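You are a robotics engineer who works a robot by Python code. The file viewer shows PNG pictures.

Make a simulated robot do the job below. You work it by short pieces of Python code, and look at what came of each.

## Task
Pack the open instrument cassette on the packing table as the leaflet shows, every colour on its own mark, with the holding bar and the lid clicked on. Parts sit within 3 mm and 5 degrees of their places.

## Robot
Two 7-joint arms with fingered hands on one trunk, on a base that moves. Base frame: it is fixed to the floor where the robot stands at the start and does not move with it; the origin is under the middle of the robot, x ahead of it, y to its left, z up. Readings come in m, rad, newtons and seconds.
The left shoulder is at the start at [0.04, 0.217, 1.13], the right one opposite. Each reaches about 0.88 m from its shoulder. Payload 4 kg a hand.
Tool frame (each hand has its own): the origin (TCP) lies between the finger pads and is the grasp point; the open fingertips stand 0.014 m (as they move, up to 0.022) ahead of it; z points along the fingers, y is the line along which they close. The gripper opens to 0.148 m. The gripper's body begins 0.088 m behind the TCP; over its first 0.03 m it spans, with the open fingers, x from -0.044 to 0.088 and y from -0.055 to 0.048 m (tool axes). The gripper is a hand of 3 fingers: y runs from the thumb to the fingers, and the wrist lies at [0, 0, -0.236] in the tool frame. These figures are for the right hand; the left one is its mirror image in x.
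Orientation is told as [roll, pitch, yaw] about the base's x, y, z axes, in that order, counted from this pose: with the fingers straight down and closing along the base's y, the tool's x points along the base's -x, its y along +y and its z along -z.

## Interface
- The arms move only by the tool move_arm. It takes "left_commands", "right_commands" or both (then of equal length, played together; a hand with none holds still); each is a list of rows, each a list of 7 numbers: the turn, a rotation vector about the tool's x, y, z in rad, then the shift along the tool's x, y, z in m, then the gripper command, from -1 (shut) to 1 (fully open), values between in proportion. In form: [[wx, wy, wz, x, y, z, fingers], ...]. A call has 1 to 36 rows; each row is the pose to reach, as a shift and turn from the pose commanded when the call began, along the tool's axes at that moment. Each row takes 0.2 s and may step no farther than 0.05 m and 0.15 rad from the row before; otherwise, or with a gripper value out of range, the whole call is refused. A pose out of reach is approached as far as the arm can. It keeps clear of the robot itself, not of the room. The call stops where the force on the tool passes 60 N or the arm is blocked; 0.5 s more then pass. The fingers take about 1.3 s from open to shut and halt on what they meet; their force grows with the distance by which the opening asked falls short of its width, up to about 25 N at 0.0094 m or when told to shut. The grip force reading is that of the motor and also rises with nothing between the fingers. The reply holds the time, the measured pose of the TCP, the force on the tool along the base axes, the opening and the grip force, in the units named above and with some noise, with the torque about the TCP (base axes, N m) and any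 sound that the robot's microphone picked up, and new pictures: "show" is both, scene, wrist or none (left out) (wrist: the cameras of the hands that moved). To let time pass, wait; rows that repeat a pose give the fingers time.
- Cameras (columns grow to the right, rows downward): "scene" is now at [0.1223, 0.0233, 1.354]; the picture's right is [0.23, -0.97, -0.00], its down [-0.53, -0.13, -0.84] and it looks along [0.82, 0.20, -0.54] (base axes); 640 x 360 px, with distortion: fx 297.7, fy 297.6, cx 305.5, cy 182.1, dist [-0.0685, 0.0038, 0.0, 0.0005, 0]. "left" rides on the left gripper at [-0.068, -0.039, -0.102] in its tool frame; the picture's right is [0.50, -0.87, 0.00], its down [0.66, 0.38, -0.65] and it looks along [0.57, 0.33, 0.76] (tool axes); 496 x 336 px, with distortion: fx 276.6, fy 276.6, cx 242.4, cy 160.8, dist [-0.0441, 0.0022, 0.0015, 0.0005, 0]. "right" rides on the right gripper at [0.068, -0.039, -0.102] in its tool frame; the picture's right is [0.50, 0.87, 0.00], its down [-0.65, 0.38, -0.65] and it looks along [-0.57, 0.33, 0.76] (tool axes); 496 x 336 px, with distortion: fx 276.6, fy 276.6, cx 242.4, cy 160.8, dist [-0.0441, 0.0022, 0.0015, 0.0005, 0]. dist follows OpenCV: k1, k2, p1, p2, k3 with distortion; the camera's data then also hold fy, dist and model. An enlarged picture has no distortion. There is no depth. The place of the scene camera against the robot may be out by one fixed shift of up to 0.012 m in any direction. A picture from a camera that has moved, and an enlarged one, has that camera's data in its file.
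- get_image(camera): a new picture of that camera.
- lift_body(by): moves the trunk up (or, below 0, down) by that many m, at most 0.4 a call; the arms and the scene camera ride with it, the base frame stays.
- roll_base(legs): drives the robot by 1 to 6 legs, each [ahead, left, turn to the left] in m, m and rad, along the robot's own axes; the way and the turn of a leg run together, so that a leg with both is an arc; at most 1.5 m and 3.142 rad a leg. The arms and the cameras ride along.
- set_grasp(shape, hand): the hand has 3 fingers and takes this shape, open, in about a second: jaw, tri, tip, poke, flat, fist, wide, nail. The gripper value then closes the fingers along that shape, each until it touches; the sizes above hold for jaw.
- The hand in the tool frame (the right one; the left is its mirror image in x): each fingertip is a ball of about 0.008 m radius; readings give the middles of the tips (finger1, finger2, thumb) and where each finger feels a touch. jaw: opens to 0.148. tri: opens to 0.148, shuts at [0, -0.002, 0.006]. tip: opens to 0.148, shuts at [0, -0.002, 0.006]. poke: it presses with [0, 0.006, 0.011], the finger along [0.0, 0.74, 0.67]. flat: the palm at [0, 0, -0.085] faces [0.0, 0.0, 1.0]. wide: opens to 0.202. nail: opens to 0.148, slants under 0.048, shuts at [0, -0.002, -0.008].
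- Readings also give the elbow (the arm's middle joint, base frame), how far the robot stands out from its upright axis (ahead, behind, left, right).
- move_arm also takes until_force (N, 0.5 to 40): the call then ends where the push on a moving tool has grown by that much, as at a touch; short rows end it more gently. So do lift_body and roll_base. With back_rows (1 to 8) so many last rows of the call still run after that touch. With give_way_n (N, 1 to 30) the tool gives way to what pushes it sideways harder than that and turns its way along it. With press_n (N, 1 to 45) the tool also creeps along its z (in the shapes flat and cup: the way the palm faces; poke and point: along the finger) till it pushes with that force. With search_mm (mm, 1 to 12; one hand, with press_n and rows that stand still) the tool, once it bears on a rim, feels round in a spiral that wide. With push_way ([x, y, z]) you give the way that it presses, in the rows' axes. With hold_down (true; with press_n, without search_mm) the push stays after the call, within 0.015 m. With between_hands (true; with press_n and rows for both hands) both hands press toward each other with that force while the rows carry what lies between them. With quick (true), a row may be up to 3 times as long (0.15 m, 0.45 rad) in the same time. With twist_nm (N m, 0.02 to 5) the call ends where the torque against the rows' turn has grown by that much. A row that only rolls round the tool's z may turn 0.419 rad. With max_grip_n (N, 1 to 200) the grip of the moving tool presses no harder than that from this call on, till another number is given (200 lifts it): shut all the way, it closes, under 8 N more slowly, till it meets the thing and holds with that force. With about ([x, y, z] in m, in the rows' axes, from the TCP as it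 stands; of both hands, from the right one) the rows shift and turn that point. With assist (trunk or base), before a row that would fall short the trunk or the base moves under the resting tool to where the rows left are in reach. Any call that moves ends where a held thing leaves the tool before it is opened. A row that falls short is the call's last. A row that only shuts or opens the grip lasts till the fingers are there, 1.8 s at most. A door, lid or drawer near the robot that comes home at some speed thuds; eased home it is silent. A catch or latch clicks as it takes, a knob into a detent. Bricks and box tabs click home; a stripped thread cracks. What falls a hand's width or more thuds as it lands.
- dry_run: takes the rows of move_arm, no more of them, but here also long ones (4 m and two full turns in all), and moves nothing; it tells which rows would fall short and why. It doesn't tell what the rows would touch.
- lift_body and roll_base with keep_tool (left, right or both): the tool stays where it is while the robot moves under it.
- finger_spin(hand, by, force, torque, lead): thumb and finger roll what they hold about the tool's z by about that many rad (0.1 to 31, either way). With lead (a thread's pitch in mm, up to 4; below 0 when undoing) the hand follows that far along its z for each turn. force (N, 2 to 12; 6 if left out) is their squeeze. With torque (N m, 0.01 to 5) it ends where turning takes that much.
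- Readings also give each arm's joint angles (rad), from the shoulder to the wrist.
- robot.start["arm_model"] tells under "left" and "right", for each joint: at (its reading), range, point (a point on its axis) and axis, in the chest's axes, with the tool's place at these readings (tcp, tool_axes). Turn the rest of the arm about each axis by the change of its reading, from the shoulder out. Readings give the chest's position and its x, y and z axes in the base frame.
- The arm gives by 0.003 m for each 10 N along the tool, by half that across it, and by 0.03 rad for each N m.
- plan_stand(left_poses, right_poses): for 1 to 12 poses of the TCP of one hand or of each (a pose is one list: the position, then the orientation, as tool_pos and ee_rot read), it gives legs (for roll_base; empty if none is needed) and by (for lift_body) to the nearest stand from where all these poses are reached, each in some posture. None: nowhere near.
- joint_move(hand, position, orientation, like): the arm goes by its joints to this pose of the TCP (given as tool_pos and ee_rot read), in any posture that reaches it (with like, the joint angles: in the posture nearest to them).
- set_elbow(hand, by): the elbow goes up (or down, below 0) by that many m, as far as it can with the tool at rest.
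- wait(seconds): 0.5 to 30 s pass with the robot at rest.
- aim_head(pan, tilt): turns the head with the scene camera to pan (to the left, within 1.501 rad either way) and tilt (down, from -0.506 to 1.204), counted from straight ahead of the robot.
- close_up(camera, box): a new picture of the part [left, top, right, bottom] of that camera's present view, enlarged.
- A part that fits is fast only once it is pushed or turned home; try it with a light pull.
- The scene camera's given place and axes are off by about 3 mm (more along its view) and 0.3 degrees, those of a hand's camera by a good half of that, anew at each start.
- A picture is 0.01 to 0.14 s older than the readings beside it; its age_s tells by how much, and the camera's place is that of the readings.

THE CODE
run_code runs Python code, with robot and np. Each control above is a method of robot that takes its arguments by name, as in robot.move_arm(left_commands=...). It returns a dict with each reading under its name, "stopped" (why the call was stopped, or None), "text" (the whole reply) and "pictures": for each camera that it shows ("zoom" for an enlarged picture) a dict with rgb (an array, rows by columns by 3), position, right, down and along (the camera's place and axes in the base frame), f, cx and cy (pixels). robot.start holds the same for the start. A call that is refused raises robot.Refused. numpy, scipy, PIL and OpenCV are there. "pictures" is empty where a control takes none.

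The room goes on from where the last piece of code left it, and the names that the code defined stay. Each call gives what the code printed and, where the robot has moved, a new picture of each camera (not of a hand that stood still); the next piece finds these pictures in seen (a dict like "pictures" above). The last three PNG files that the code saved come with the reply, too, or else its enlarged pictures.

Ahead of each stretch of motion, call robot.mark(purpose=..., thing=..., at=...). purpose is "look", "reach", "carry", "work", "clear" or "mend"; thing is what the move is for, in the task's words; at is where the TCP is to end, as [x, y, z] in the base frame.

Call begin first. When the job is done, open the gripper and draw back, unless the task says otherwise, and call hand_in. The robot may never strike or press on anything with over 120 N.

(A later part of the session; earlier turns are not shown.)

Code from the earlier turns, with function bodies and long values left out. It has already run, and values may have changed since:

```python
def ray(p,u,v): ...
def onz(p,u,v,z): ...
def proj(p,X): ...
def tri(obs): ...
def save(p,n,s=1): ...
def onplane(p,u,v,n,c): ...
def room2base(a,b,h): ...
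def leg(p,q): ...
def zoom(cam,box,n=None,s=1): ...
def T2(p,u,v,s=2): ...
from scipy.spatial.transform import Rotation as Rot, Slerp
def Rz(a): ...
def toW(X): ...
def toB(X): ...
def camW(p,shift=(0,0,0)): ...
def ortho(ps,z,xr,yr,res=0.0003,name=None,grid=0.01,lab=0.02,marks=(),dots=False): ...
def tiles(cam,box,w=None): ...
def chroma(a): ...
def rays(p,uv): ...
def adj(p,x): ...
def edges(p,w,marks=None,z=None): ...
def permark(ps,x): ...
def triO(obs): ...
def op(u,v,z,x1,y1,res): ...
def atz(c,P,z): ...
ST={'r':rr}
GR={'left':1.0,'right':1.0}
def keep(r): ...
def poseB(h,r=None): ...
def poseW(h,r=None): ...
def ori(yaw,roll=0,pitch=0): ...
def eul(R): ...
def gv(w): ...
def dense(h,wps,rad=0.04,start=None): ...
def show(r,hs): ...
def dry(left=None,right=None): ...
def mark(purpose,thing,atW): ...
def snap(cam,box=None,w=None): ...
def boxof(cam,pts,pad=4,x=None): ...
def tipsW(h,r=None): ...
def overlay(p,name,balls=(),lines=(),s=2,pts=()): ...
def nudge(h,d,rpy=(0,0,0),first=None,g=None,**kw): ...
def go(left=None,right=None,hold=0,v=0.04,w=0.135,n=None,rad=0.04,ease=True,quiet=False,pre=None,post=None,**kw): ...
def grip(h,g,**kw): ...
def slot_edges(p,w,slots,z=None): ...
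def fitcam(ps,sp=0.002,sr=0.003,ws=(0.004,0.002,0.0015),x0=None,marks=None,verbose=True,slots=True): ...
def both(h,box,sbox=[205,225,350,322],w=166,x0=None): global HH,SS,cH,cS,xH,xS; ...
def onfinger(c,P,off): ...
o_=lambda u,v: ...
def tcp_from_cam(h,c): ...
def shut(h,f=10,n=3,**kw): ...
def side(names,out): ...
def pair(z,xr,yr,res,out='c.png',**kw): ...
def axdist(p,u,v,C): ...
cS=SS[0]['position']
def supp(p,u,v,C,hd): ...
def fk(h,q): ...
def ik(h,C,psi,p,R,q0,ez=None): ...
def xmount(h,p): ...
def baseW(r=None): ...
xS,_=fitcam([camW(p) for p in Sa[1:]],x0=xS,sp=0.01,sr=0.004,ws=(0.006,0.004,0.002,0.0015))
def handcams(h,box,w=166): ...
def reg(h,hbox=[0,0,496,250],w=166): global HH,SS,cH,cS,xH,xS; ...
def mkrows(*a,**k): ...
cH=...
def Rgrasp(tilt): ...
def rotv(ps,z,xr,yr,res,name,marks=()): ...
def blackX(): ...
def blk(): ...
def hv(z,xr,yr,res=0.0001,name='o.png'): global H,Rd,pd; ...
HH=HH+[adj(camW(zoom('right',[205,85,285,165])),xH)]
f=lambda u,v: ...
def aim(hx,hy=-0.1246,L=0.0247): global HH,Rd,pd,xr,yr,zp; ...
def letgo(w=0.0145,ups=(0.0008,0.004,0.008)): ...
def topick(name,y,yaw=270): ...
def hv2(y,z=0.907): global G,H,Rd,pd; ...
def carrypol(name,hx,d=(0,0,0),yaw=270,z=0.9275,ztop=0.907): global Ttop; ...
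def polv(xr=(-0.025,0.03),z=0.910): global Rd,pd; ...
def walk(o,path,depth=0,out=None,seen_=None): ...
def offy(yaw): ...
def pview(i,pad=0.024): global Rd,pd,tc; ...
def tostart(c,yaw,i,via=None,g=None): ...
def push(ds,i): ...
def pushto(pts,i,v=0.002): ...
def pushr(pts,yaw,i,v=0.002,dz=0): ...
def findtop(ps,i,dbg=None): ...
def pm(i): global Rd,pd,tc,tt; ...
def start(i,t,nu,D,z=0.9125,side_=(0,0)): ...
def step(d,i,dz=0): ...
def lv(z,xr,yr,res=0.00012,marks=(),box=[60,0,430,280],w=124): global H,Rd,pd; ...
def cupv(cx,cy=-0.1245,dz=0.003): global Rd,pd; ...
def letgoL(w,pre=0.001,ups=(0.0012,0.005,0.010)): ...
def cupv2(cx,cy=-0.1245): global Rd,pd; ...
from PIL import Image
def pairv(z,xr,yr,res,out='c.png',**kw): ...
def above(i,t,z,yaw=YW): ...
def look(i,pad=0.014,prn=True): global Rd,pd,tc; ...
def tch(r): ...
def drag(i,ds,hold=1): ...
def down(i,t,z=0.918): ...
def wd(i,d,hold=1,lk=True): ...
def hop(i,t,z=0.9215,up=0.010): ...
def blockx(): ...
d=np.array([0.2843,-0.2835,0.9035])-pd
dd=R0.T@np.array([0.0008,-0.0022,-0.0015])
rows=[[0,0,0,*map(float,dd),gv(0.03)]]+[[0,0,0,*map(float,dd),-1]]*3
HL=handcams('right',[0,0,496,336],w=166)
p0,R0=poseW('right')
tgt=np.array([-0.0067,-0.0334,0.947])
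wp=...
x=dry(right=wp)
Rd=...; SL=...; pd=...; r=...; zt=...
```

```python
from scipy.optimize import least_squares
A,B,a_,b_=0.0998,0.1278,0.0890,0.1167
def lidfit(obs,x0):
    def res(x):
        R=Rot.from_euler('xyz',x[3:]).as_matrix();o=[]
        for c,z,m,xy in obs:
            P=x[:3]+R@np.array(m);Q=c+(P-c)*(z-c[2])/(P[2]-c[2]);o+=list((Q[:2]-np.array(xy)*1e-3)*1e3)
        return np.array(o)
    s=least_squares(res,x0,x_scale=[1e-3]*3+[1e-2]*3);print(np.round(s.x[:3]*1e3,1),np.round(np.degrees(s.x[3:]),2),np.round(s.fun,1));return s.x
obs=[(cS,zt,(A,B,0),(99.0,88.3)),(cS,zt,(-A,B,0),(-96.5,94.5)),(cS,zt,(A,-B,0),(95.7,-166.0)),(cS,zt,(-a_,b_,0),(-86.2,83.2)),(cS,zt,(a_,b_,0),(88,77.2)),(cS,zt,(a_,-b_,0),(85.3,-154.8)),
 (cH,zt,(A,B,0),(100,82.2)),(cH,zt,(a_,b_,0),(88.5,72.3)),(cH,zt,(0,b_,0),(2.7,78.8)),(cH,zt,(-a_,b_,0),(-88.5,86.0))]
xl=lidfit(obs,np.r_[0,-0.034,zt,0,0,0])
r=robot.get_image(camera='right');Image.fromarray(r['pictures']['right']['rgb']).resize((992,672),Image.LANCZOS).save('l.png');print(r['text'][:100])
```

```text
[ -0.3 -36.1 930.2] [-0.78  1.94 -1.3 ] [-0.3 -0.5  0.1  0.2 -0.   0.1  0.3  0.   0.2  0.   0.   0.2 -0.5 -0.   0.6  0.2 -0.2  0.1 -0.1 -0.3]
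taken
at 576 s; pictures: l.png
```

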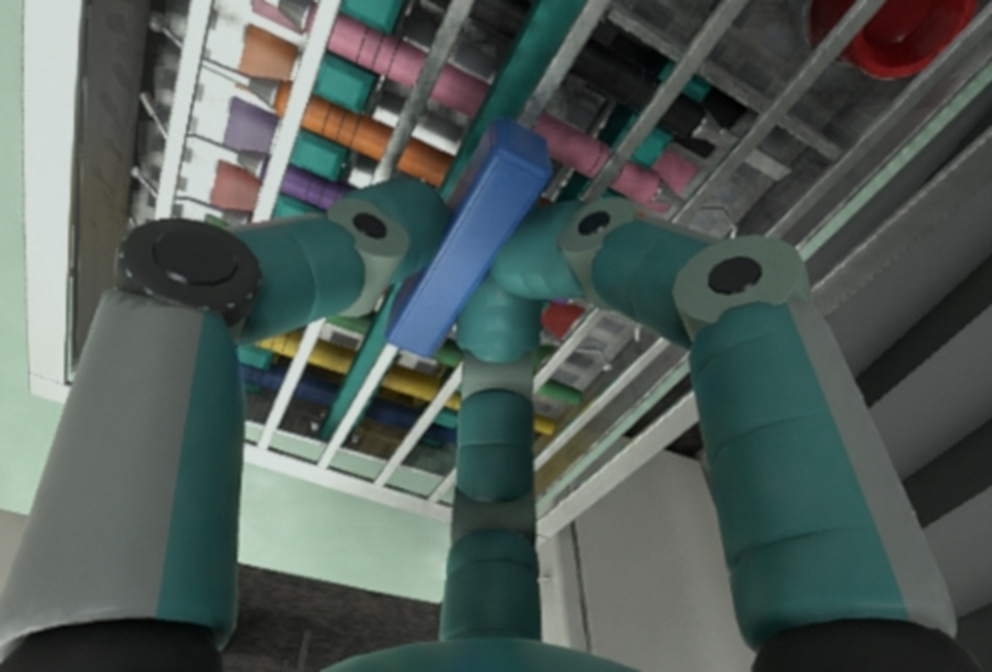

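```python
mk=[(sx*0.097,y) for sx in(-1,1) for y in(0.0906,-0.158)]
ortho(SL,0.912,(-0.11,0.115),(-0.175,0.105),0.0002,'c.png',grid=0.005,lab=0.01,marks=mk)
ortho(HH,0.912,(-0.11,0.115),(-0.175,0.105),0.0002,'d.png',grid=0.005,lab=0.01,marks=mk)
```

```text
at 576 s; pictures: c.png, d.png
```

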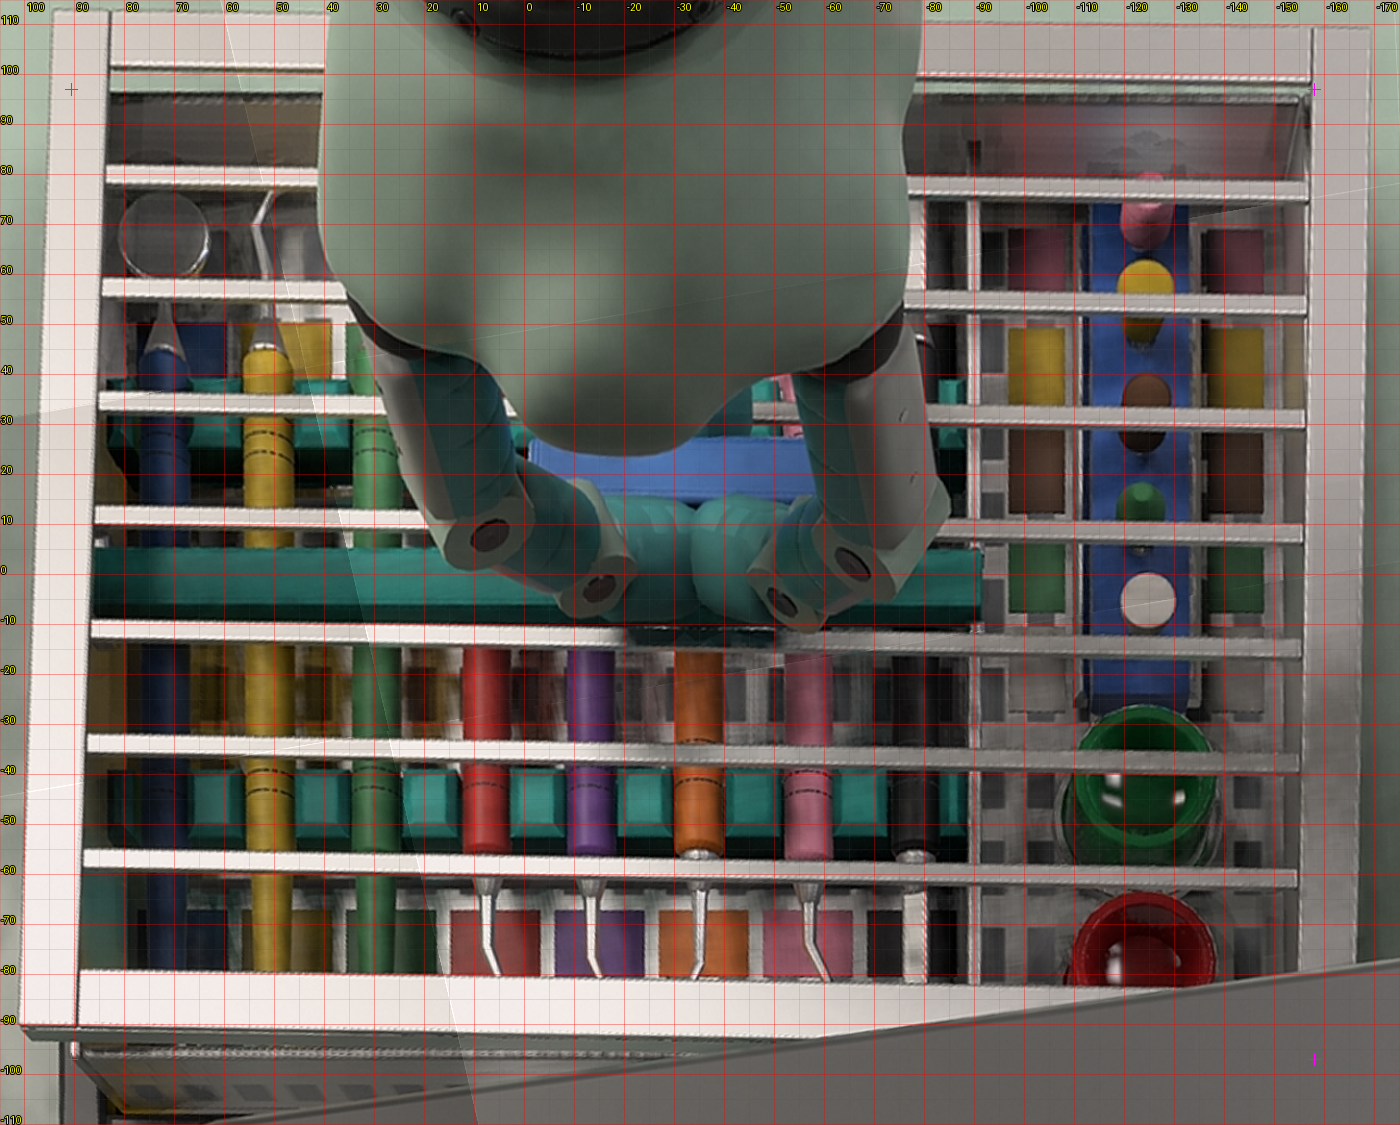

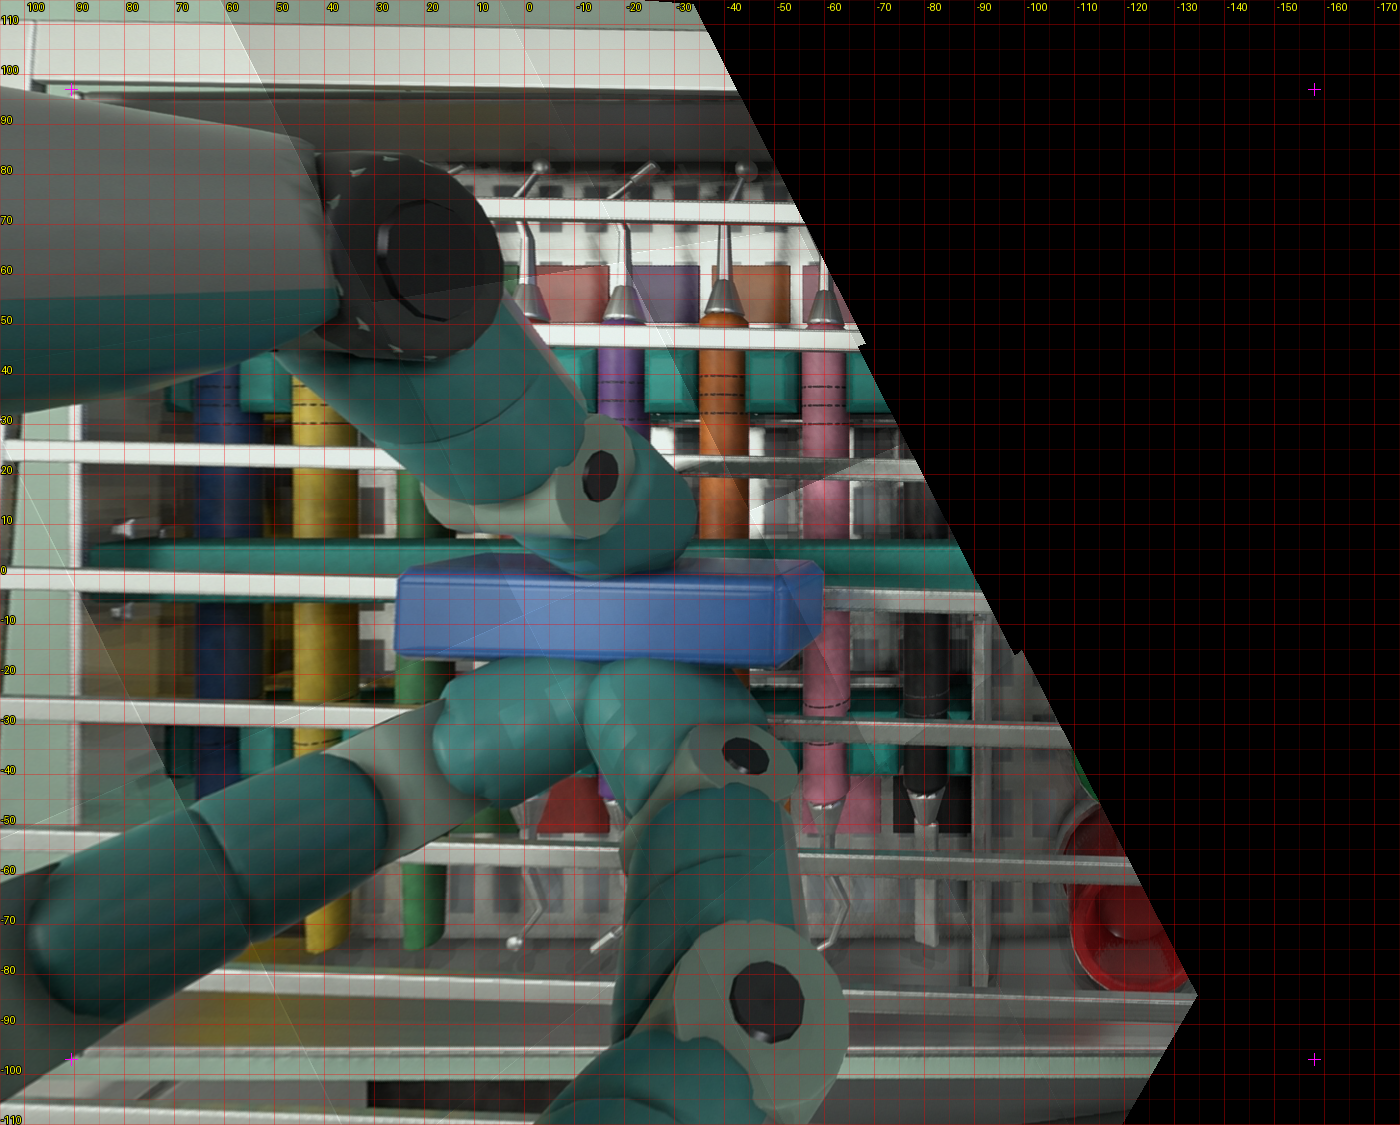

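```python
def lidview(zt=None):
    global pd,Rd,SL,ZL
    reg('right',hbox=[0,0,496,336],w=166)
    pd,Rd=tcp_from_cam('right',HH[0])
    SL=[adj(camW(p),xS) for p in snap('scene',boxof('scene',[[x,y,0.915] for x in(-0.11,0.11) for y in(0.105,-0.172)],pad=2))]
    ZL=zt or pd[2]-0.0154;print('plane',ZL)
    mk=[(sx*A,-0.0335+sy*B) for sx in(-1,1) for sy in(1,-1)]+[(sx*a_,-0.0335+sy*b_) for sx in(-1,1,0) for sy in(1,-1)]
    ortho(SL,ZL,(-0.11,0.11),(-0.172,0.105),0.0002,'c.png',grid=0.005,lab=0.01,marks=mk)
    ortho(HH,ZL,(-0.11,0.11),(-0.172,0.105),0.0002,'d.png',grid=0.005,lab=0.01,marks=mk)
r=nudge('right',[-0.3,2.4,-7.5],(0.78,-1.94,1.3),first=-3,v=0.004,until_force=3);tch(r)
lidview()
```

```text
t 577.2 stopped: None
  right W mm [ -7.1 -32.8 940.2] rpy [-1.78 -0.8  88.12] F [-0.1  0.3 -1.2] w 0.0152 grip 21.6 q [1.318, 0.195, -1.522, 2.021, -2.532, 2.065, 1.281]
    tips [[0.007, 0.0056, 0.0023], [-0.0033, 0.0064, 0.0039], [-0.0004, -0.018, 0.0057]]
  | right_touch: [-, -, [-0.0002, -0.0131, 0.0052]]
  | right joints allow a turn about the tool's z of: [1.92, -4.712]
['right_touch: [-, -, [-0.0002, -0.0131, 0.0052]]']
edges 449 inl 371 rms mm 0.139 shift mm [-7.27  2.34 -0.43] rot deg [ 0.038 -0.014 -0.202] bias 0.02
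edges 222 inl 189 rms mm 0.146 shift mm [-2.33  3.21 -3.98] rot deg [0.124 0.253 0.07 ] bias -0.02
derived tcp [ -8.8 -29.3 937.5] [-1.58 -0.84 88.09] dx [-1.4  0.  -1.1] cS [-0.2792 -0.0844  1.4284] cH [ 0.0251 -0.0999  1.0395]
plane 0.9220946012457731
at 577 s; pictures: scene, right, c.png, d.png
```

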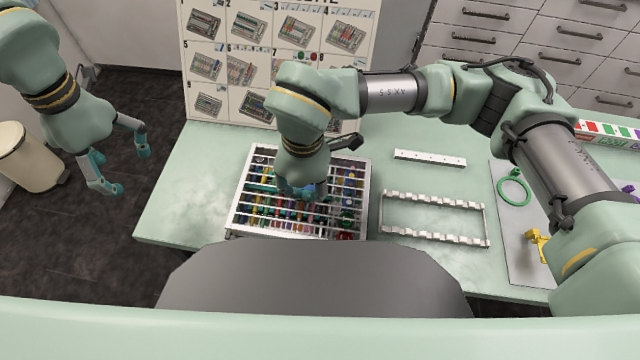

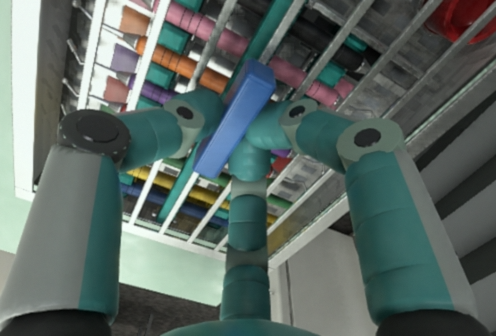

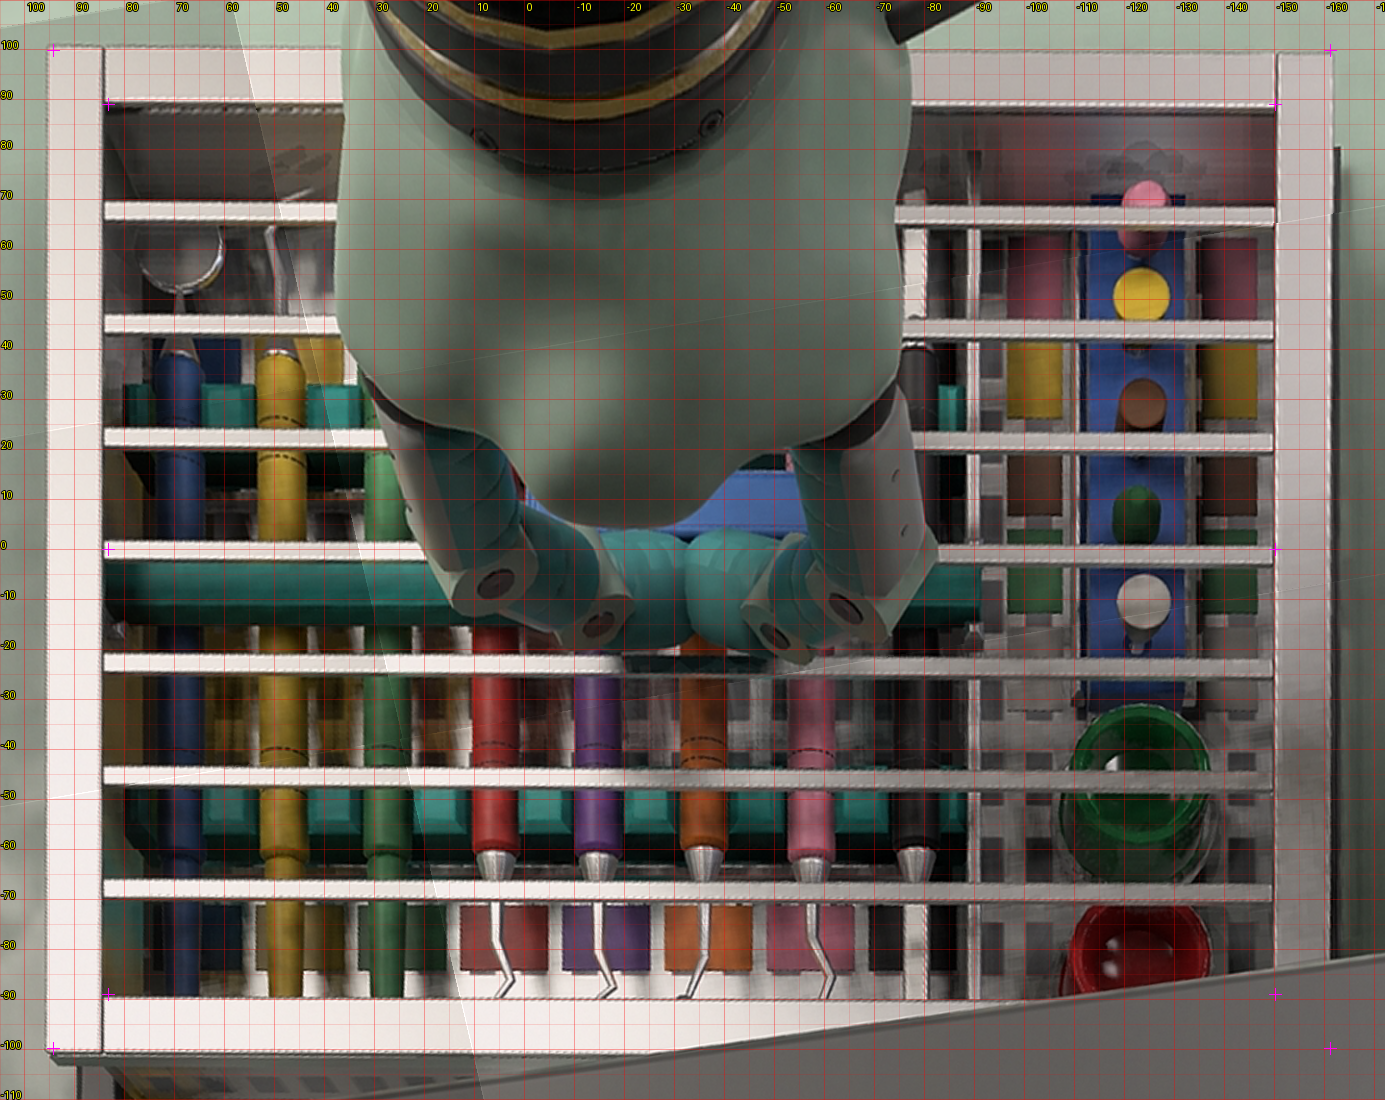

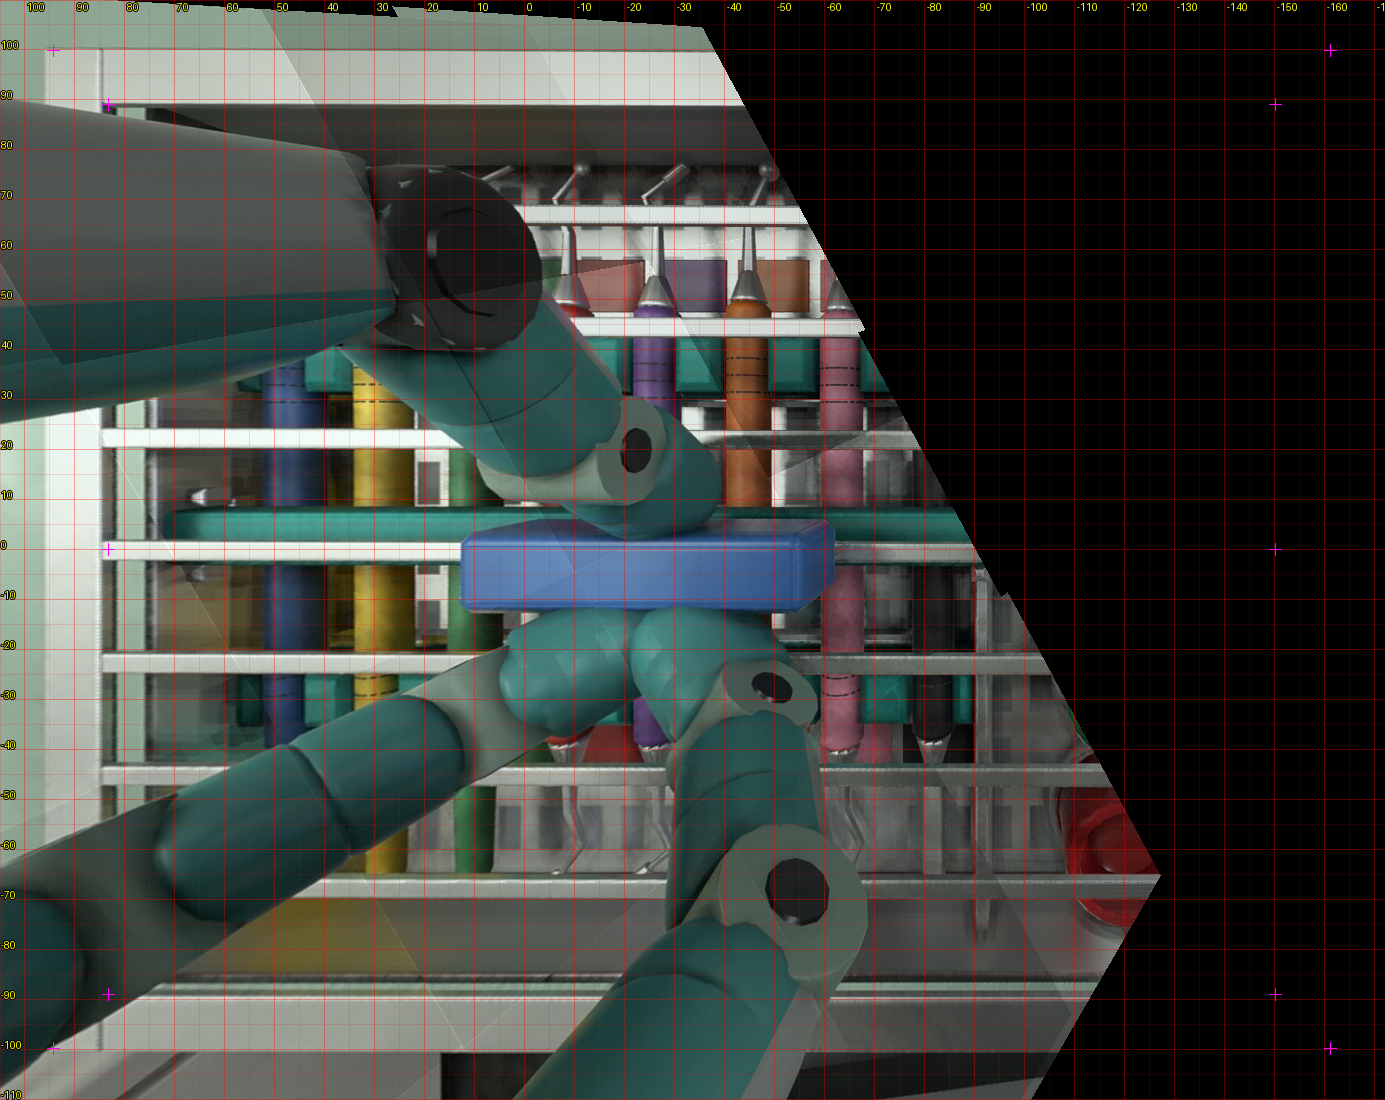

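```python
mark('work','lid',[-0.007,-0.033,0.930])
r=nudge('right',[0.2,-0.4,-12],v=0.002,until_force=8);tch(r)
lidview()
```

```text
t 579.4 stopped: stopped in row 8 (right hand): the force on the tool changed by as much as was asked; the commanded pose now lies on the row's line, as far along as the tool got
  right W mm [ -5.4 -32.4 933.5] rpy [-1.78 -0.74 87.83] F [-1.  -2.5 -1.7] w 0.0151 grip 22.0 q [1.306, 0.195, -1.532, 2.009, -2.541, 2.053, 1.279]
    tips [[0.007, 0.0056, 0.0023], [-0.0033, 0.0064, 0.0039], [-0.0003, -0.0176, 0.005]]
  | right_touch: [-, -, [0.0001, -0.0128, 0.0054]]
  | right joints allow a turn about the tool's z of: [1.92, -4.712]
  | stopped in row 8 (right hand): the force on the tool changed by as much as was asked; the commanded pose now lies on the row's line, as far along as the tool got
['right_touch: [-, -, [0.0001, -0.0128, 0.0054]]']
edges 355 inl 289 rms mm 0.133 shift mm [-7.45  1.99 -0.64] rot deg [ 0.073 -0.04  -0.207] bias 0.00
edges 212 inl 176 rms mm 0.129 shift mm [-1.48  2.55 -2.59] rot deg [0.071 0.277 0.079] bias -0.05
derived tcp [ -7.6 -29.2 930.7] [-1.52 -0.78 87.92] dx [-0.6 -0.6  0.3] cS [-0.2796 -0.0853  1.4282] cH [ 0.0261 -0.0999  1.0328]
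plane 0.9153457001096597
at 579 s; pictures: scene, right, c.png, d.png
```

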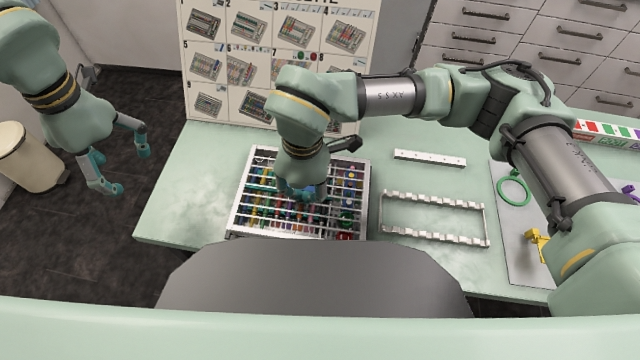

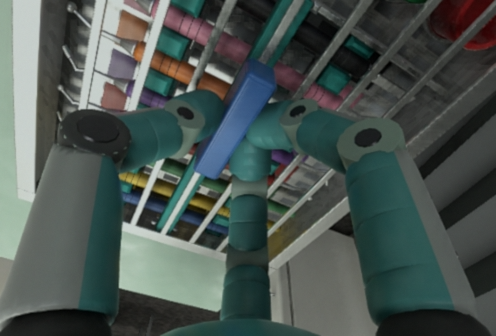

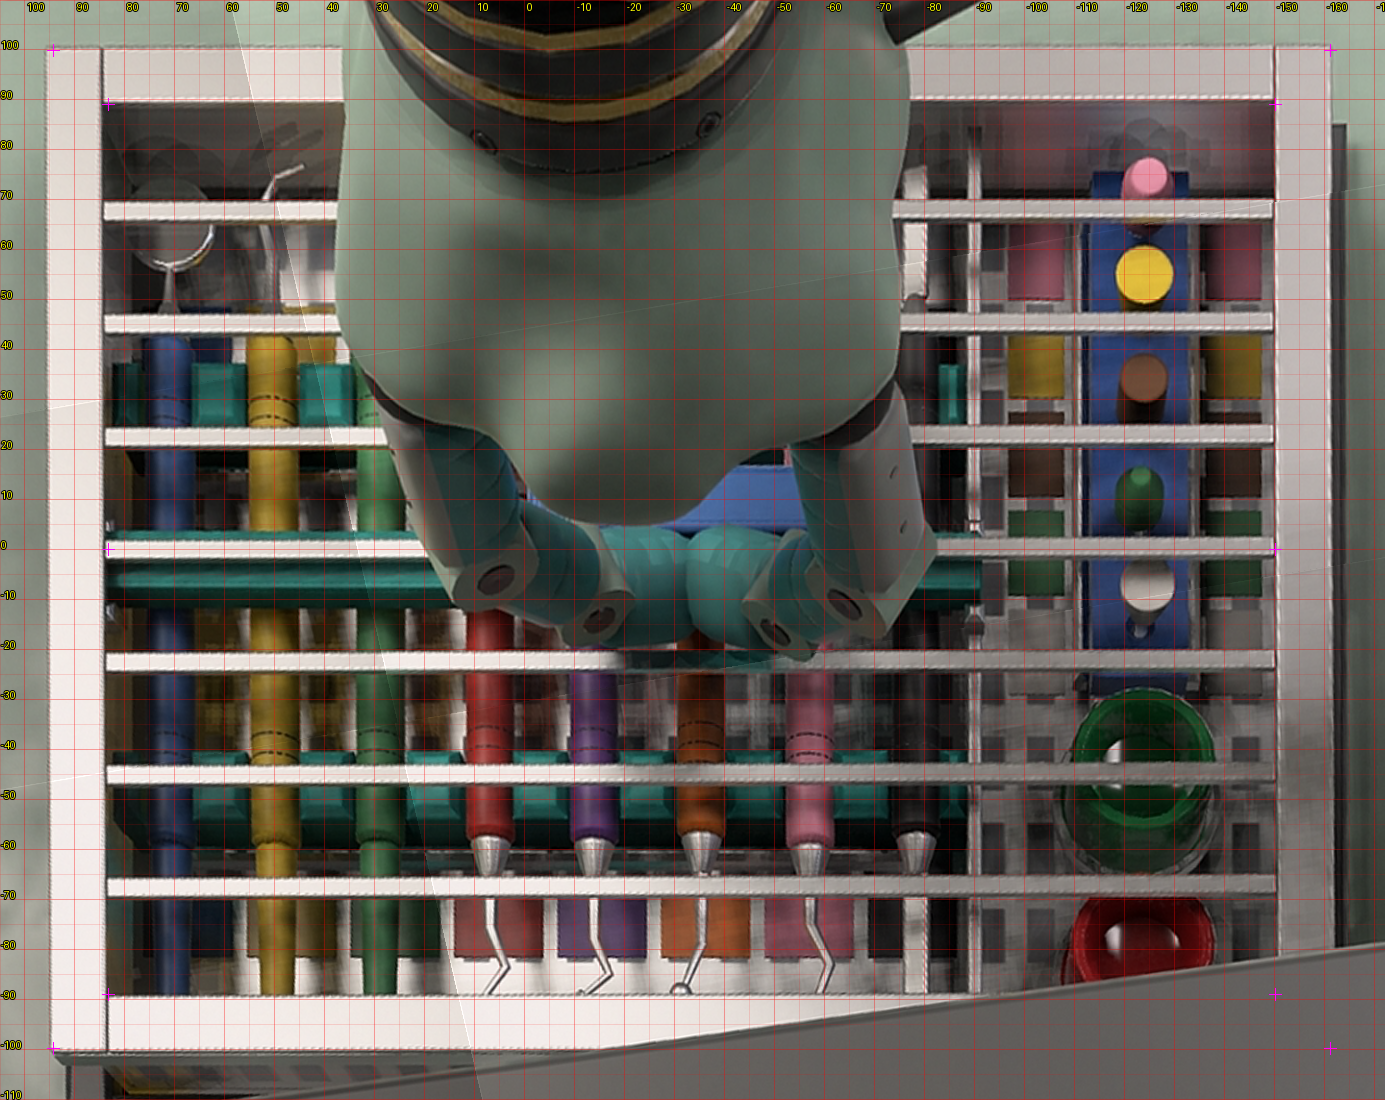

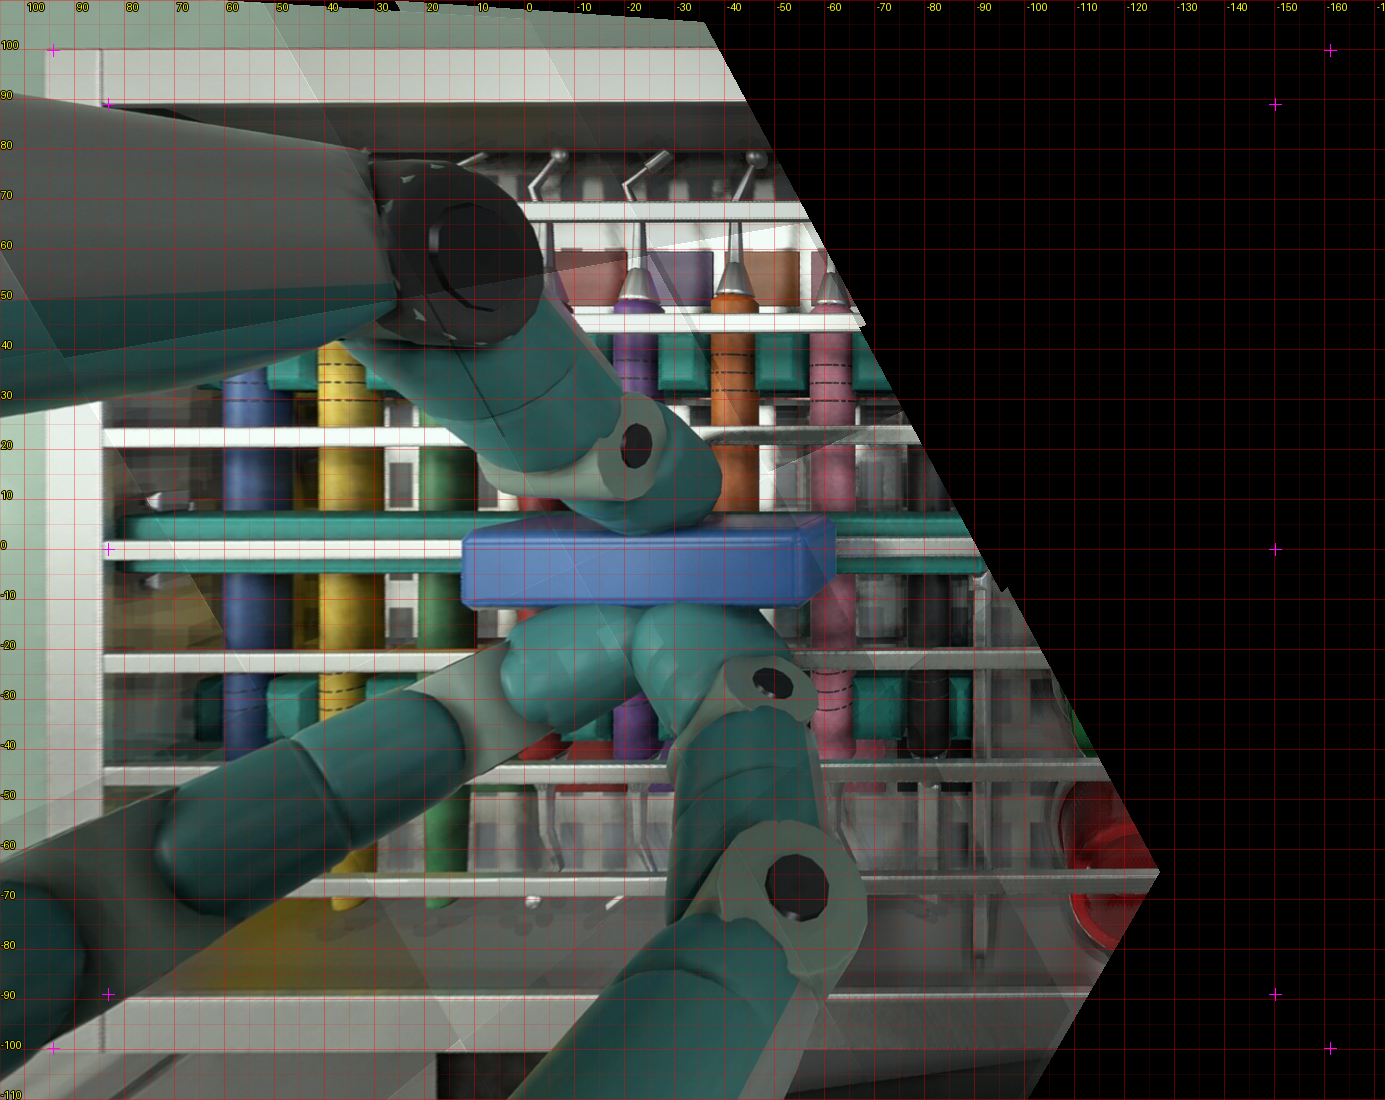

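```python
print([l for l in r['text'].split('\n') if 'heard' in l])
r=keep(robot.move_arm(right_commands=[[0,0,0,0,0,0,-1]]*5,press_n=18));show(r,['right'])
print([l for l in r['text'].split('\n') if 'heard' in l])
lidview(0.9145)
```

```text
[]
t 580.5 stopped: None
  right W mm [ -5.7 -32.1 931.4] rpy [-1.95 -0.86 87.83] F [-2.4 -4.  16.3] w 0.0158 grip 21.8 q [1.302, 0.194, -1.534, 2.002, -2.545, 2.046, 1.278]
    tips [[0.007, 0.0056, 0.0023], [-0.0021, 0.0057, 0.0045], [-0.0003, -0.0176, 0.005]]
  | left_mean force: [-0.3, -0.02, -0.05]
  | right_mean force: [3.38, 3.43, 11.2]
  | right_touch: [-, -, [0.0002, -0.0126, 0.0053]]
  | right joints allow a turn about the tool's z of: [1.92, -4.712]
[]
edges 354 inl 290 rms mm 0.136 shift mm [-7.68  1.29 -0.78] rot deg [ 0.129 -0.058 -0.225] bias 0.00
edges 209 inl 168 rms mm 0.116 shift mm [-1.78  2.31 -3.32] rot deg [0.077 0.326 0.046] bias -0.05
derived tcp [ -7.5 -28.8 929.5] [-1.77 -0.92 87.91] dx [-0.9 -0.9 -0.4] cS [-0.2821 -0.0871  1.4283] cH [ 0.0258 -0.0997  1.0316]
plane 0.9145
at 581 s; pictures: scene, c.png, d.png
```

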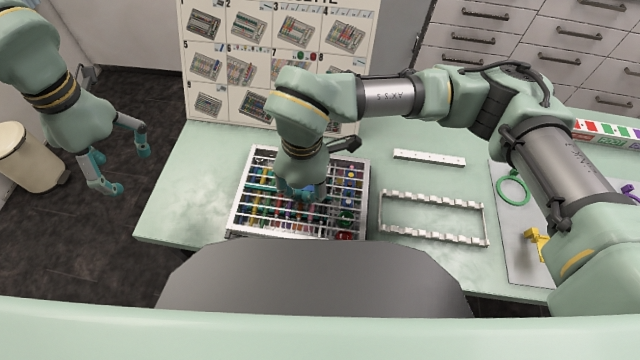

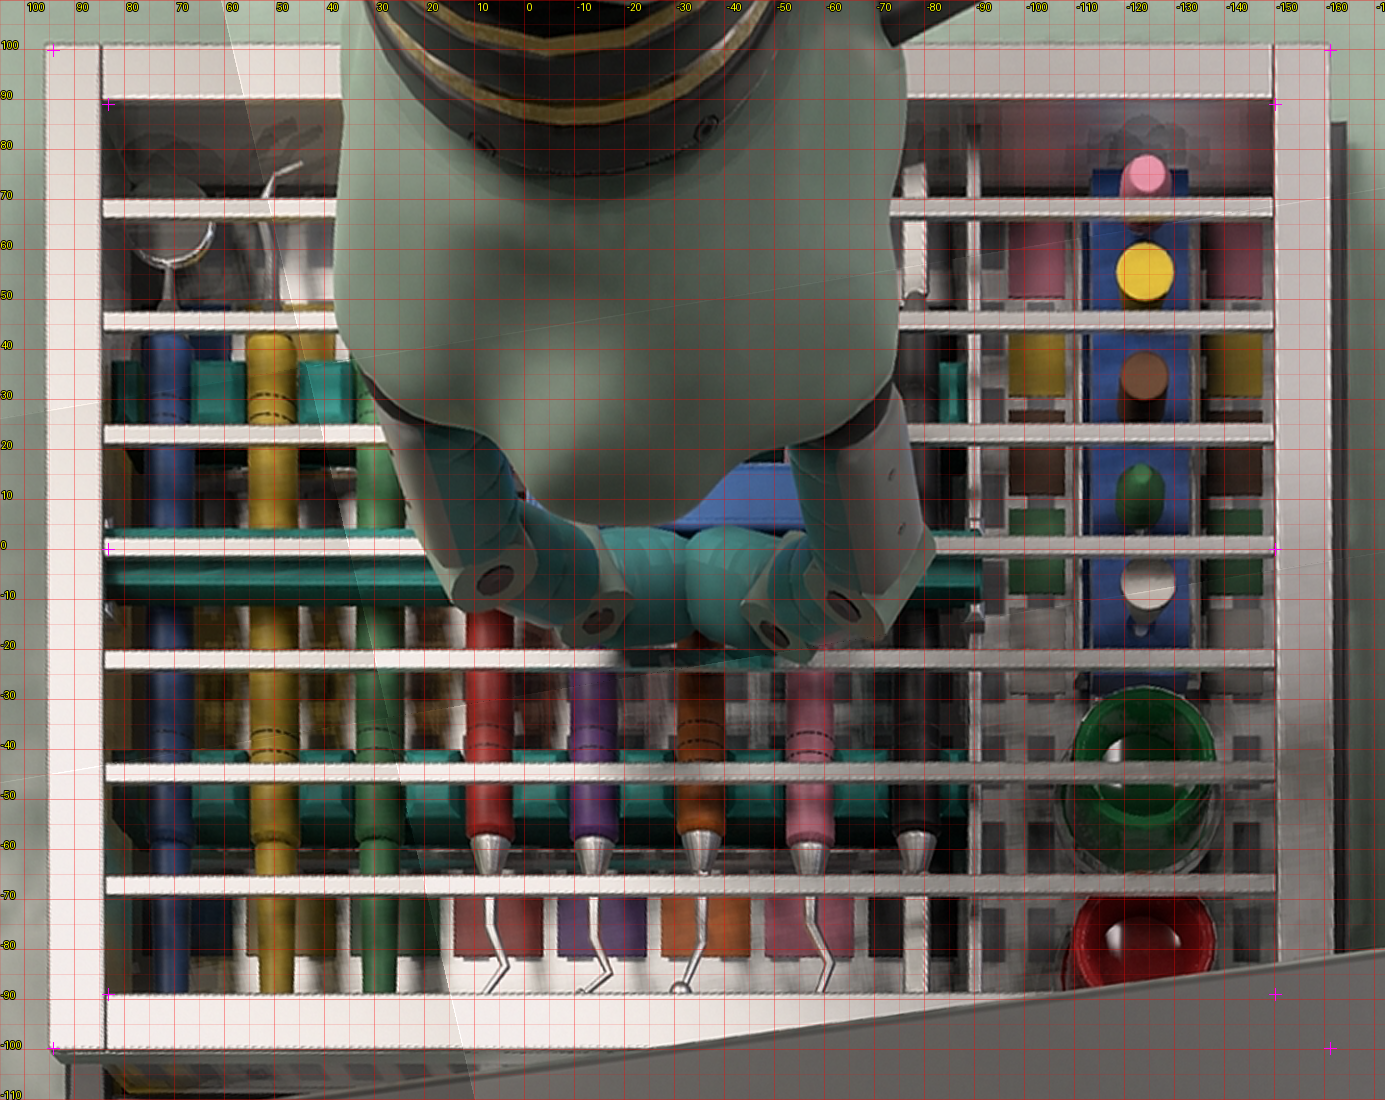

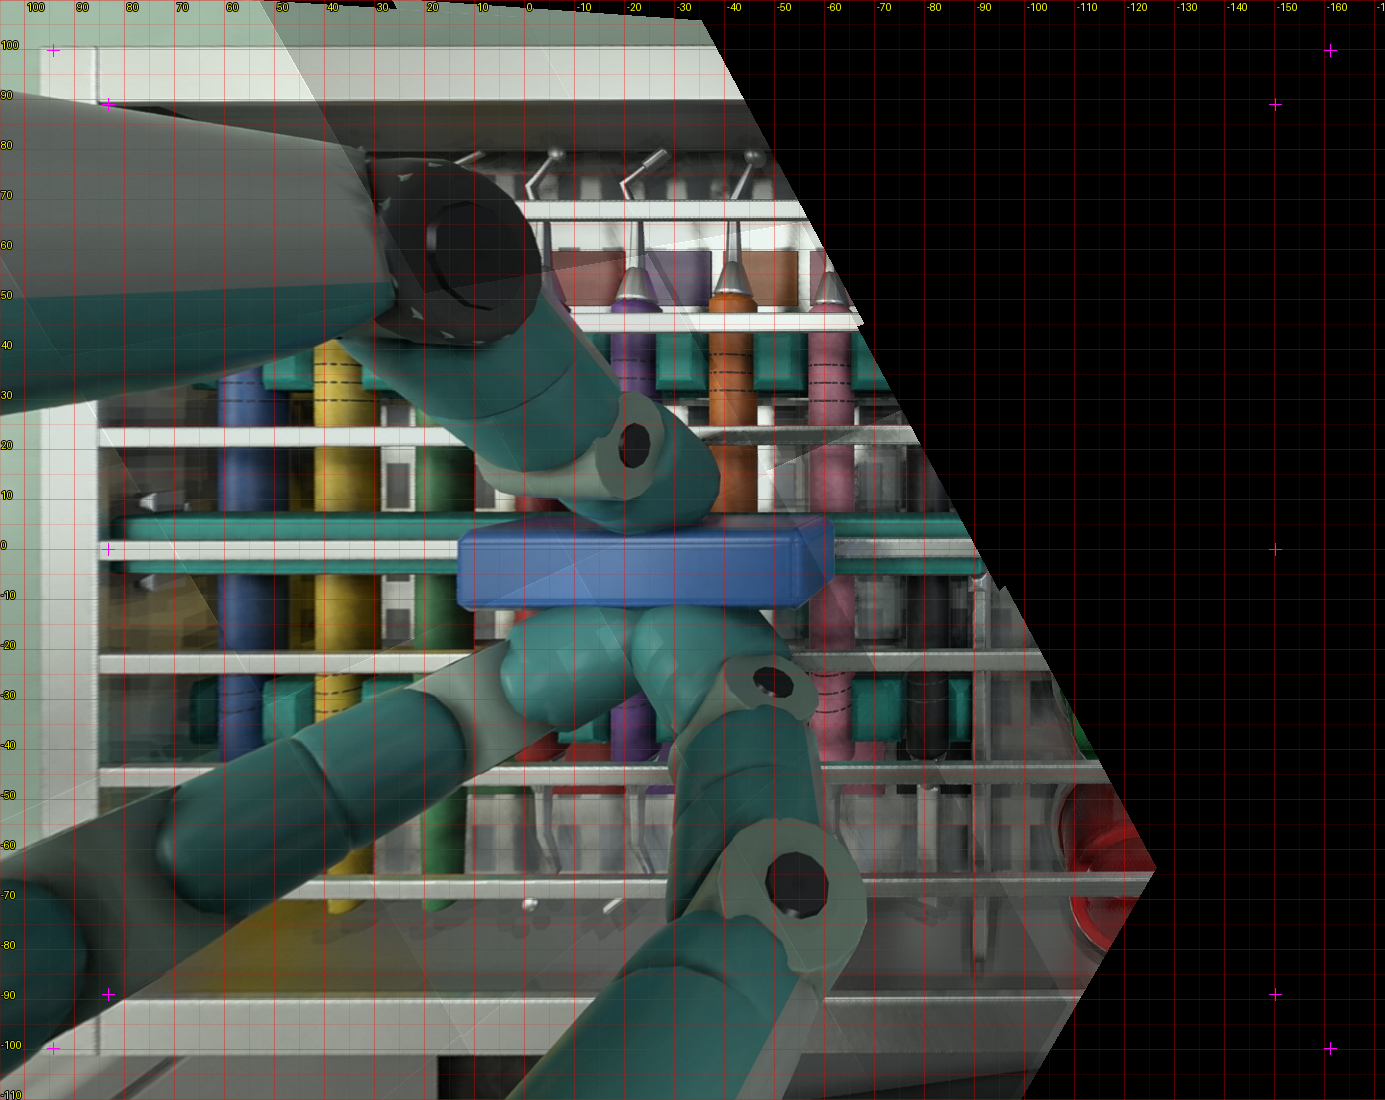

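```python
zoom('scene',boxof('scene',[[x,y,z] for x in(-0.11,-0.06) for y in(0.105,0.03) for z in(0.885,0.915)],pad=2),'z1.png',2)
zoom('scene',[185,85,370,140],'z2.png',2)
print(ST['r']['text'][:1500])
```

```text
time_s: 580.5
left_tool_pos: [0.784, -0.0442, 1.0275]
left_ee_rot: [0.001, 0.006, -2.573]
left_wrist_force: [0.0, 0.2, 0.0]
left_mean force: [-0.3, -0.02, -0.05]
left_wrist_torque: [-0.01, -0.02, 0.06]
left_width: 0.069
left_finger_force: 0.1
left_shape: jaw
left_fingertips: [[-0.037, 0.0206, 0.0059], [0.0362, 0.0215, 0.0058], [0.0004, -0.0428, 0.0064]]
left_joint angles: [1.841, 1.232, -1.822, 2.271, -2.077, 1.838, -0.387]
left_elbow: [0.9148, -0.2899, 1.2759]
right_tool_pos: [0.8213, 0.2619, 0.9321]
right_ee_rot: [-0.034, -0.015, -1.915]
right_wrist_force: [3.5, 3.1, 16.3]
right_mean force: [3.38, 3.43, 11.2]
right_wrist_torque: [0.08, -0.01, -0.06]
right_width: 0.0158
right_finger_force: 21.8
right_shape: jaw
right_fingertips: [[0.007, 0.0056, 0.0023], [-0.0021, 0.0057, 0.0045], [-0.0003, -0.0176, 0.005]]
right_touch: [-, -, [0.0002, -0.0126, 0.0053]]
right_joint angles: [1.302, 0.194, -1.534, 2.002, -2.545, 2.046, 1.278]
right_elbow: [0.8492, 0.5392, 1.1461]
right joints allow a turn about the tool's z of: [1.92, -4.712]
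trunk travel left (down, up): [-0.416, 0.09]
robot x, y, heading: [1.1902, 0.2199, 2.971]
stands out: [0.464, 0.276, 0.622, 0.316]
chest position: [1.1883, 0.2211, 1.245]
chest axes: [[-0.9859, 0.1672, -0.0021], [-0.1671, -0.9859, -0.0008], [-0.0022, -0.0005, 1.0]]
head pan, tilt: [0.031, 1.028]
at 581 s; pictures: z1.png, z2.png
```

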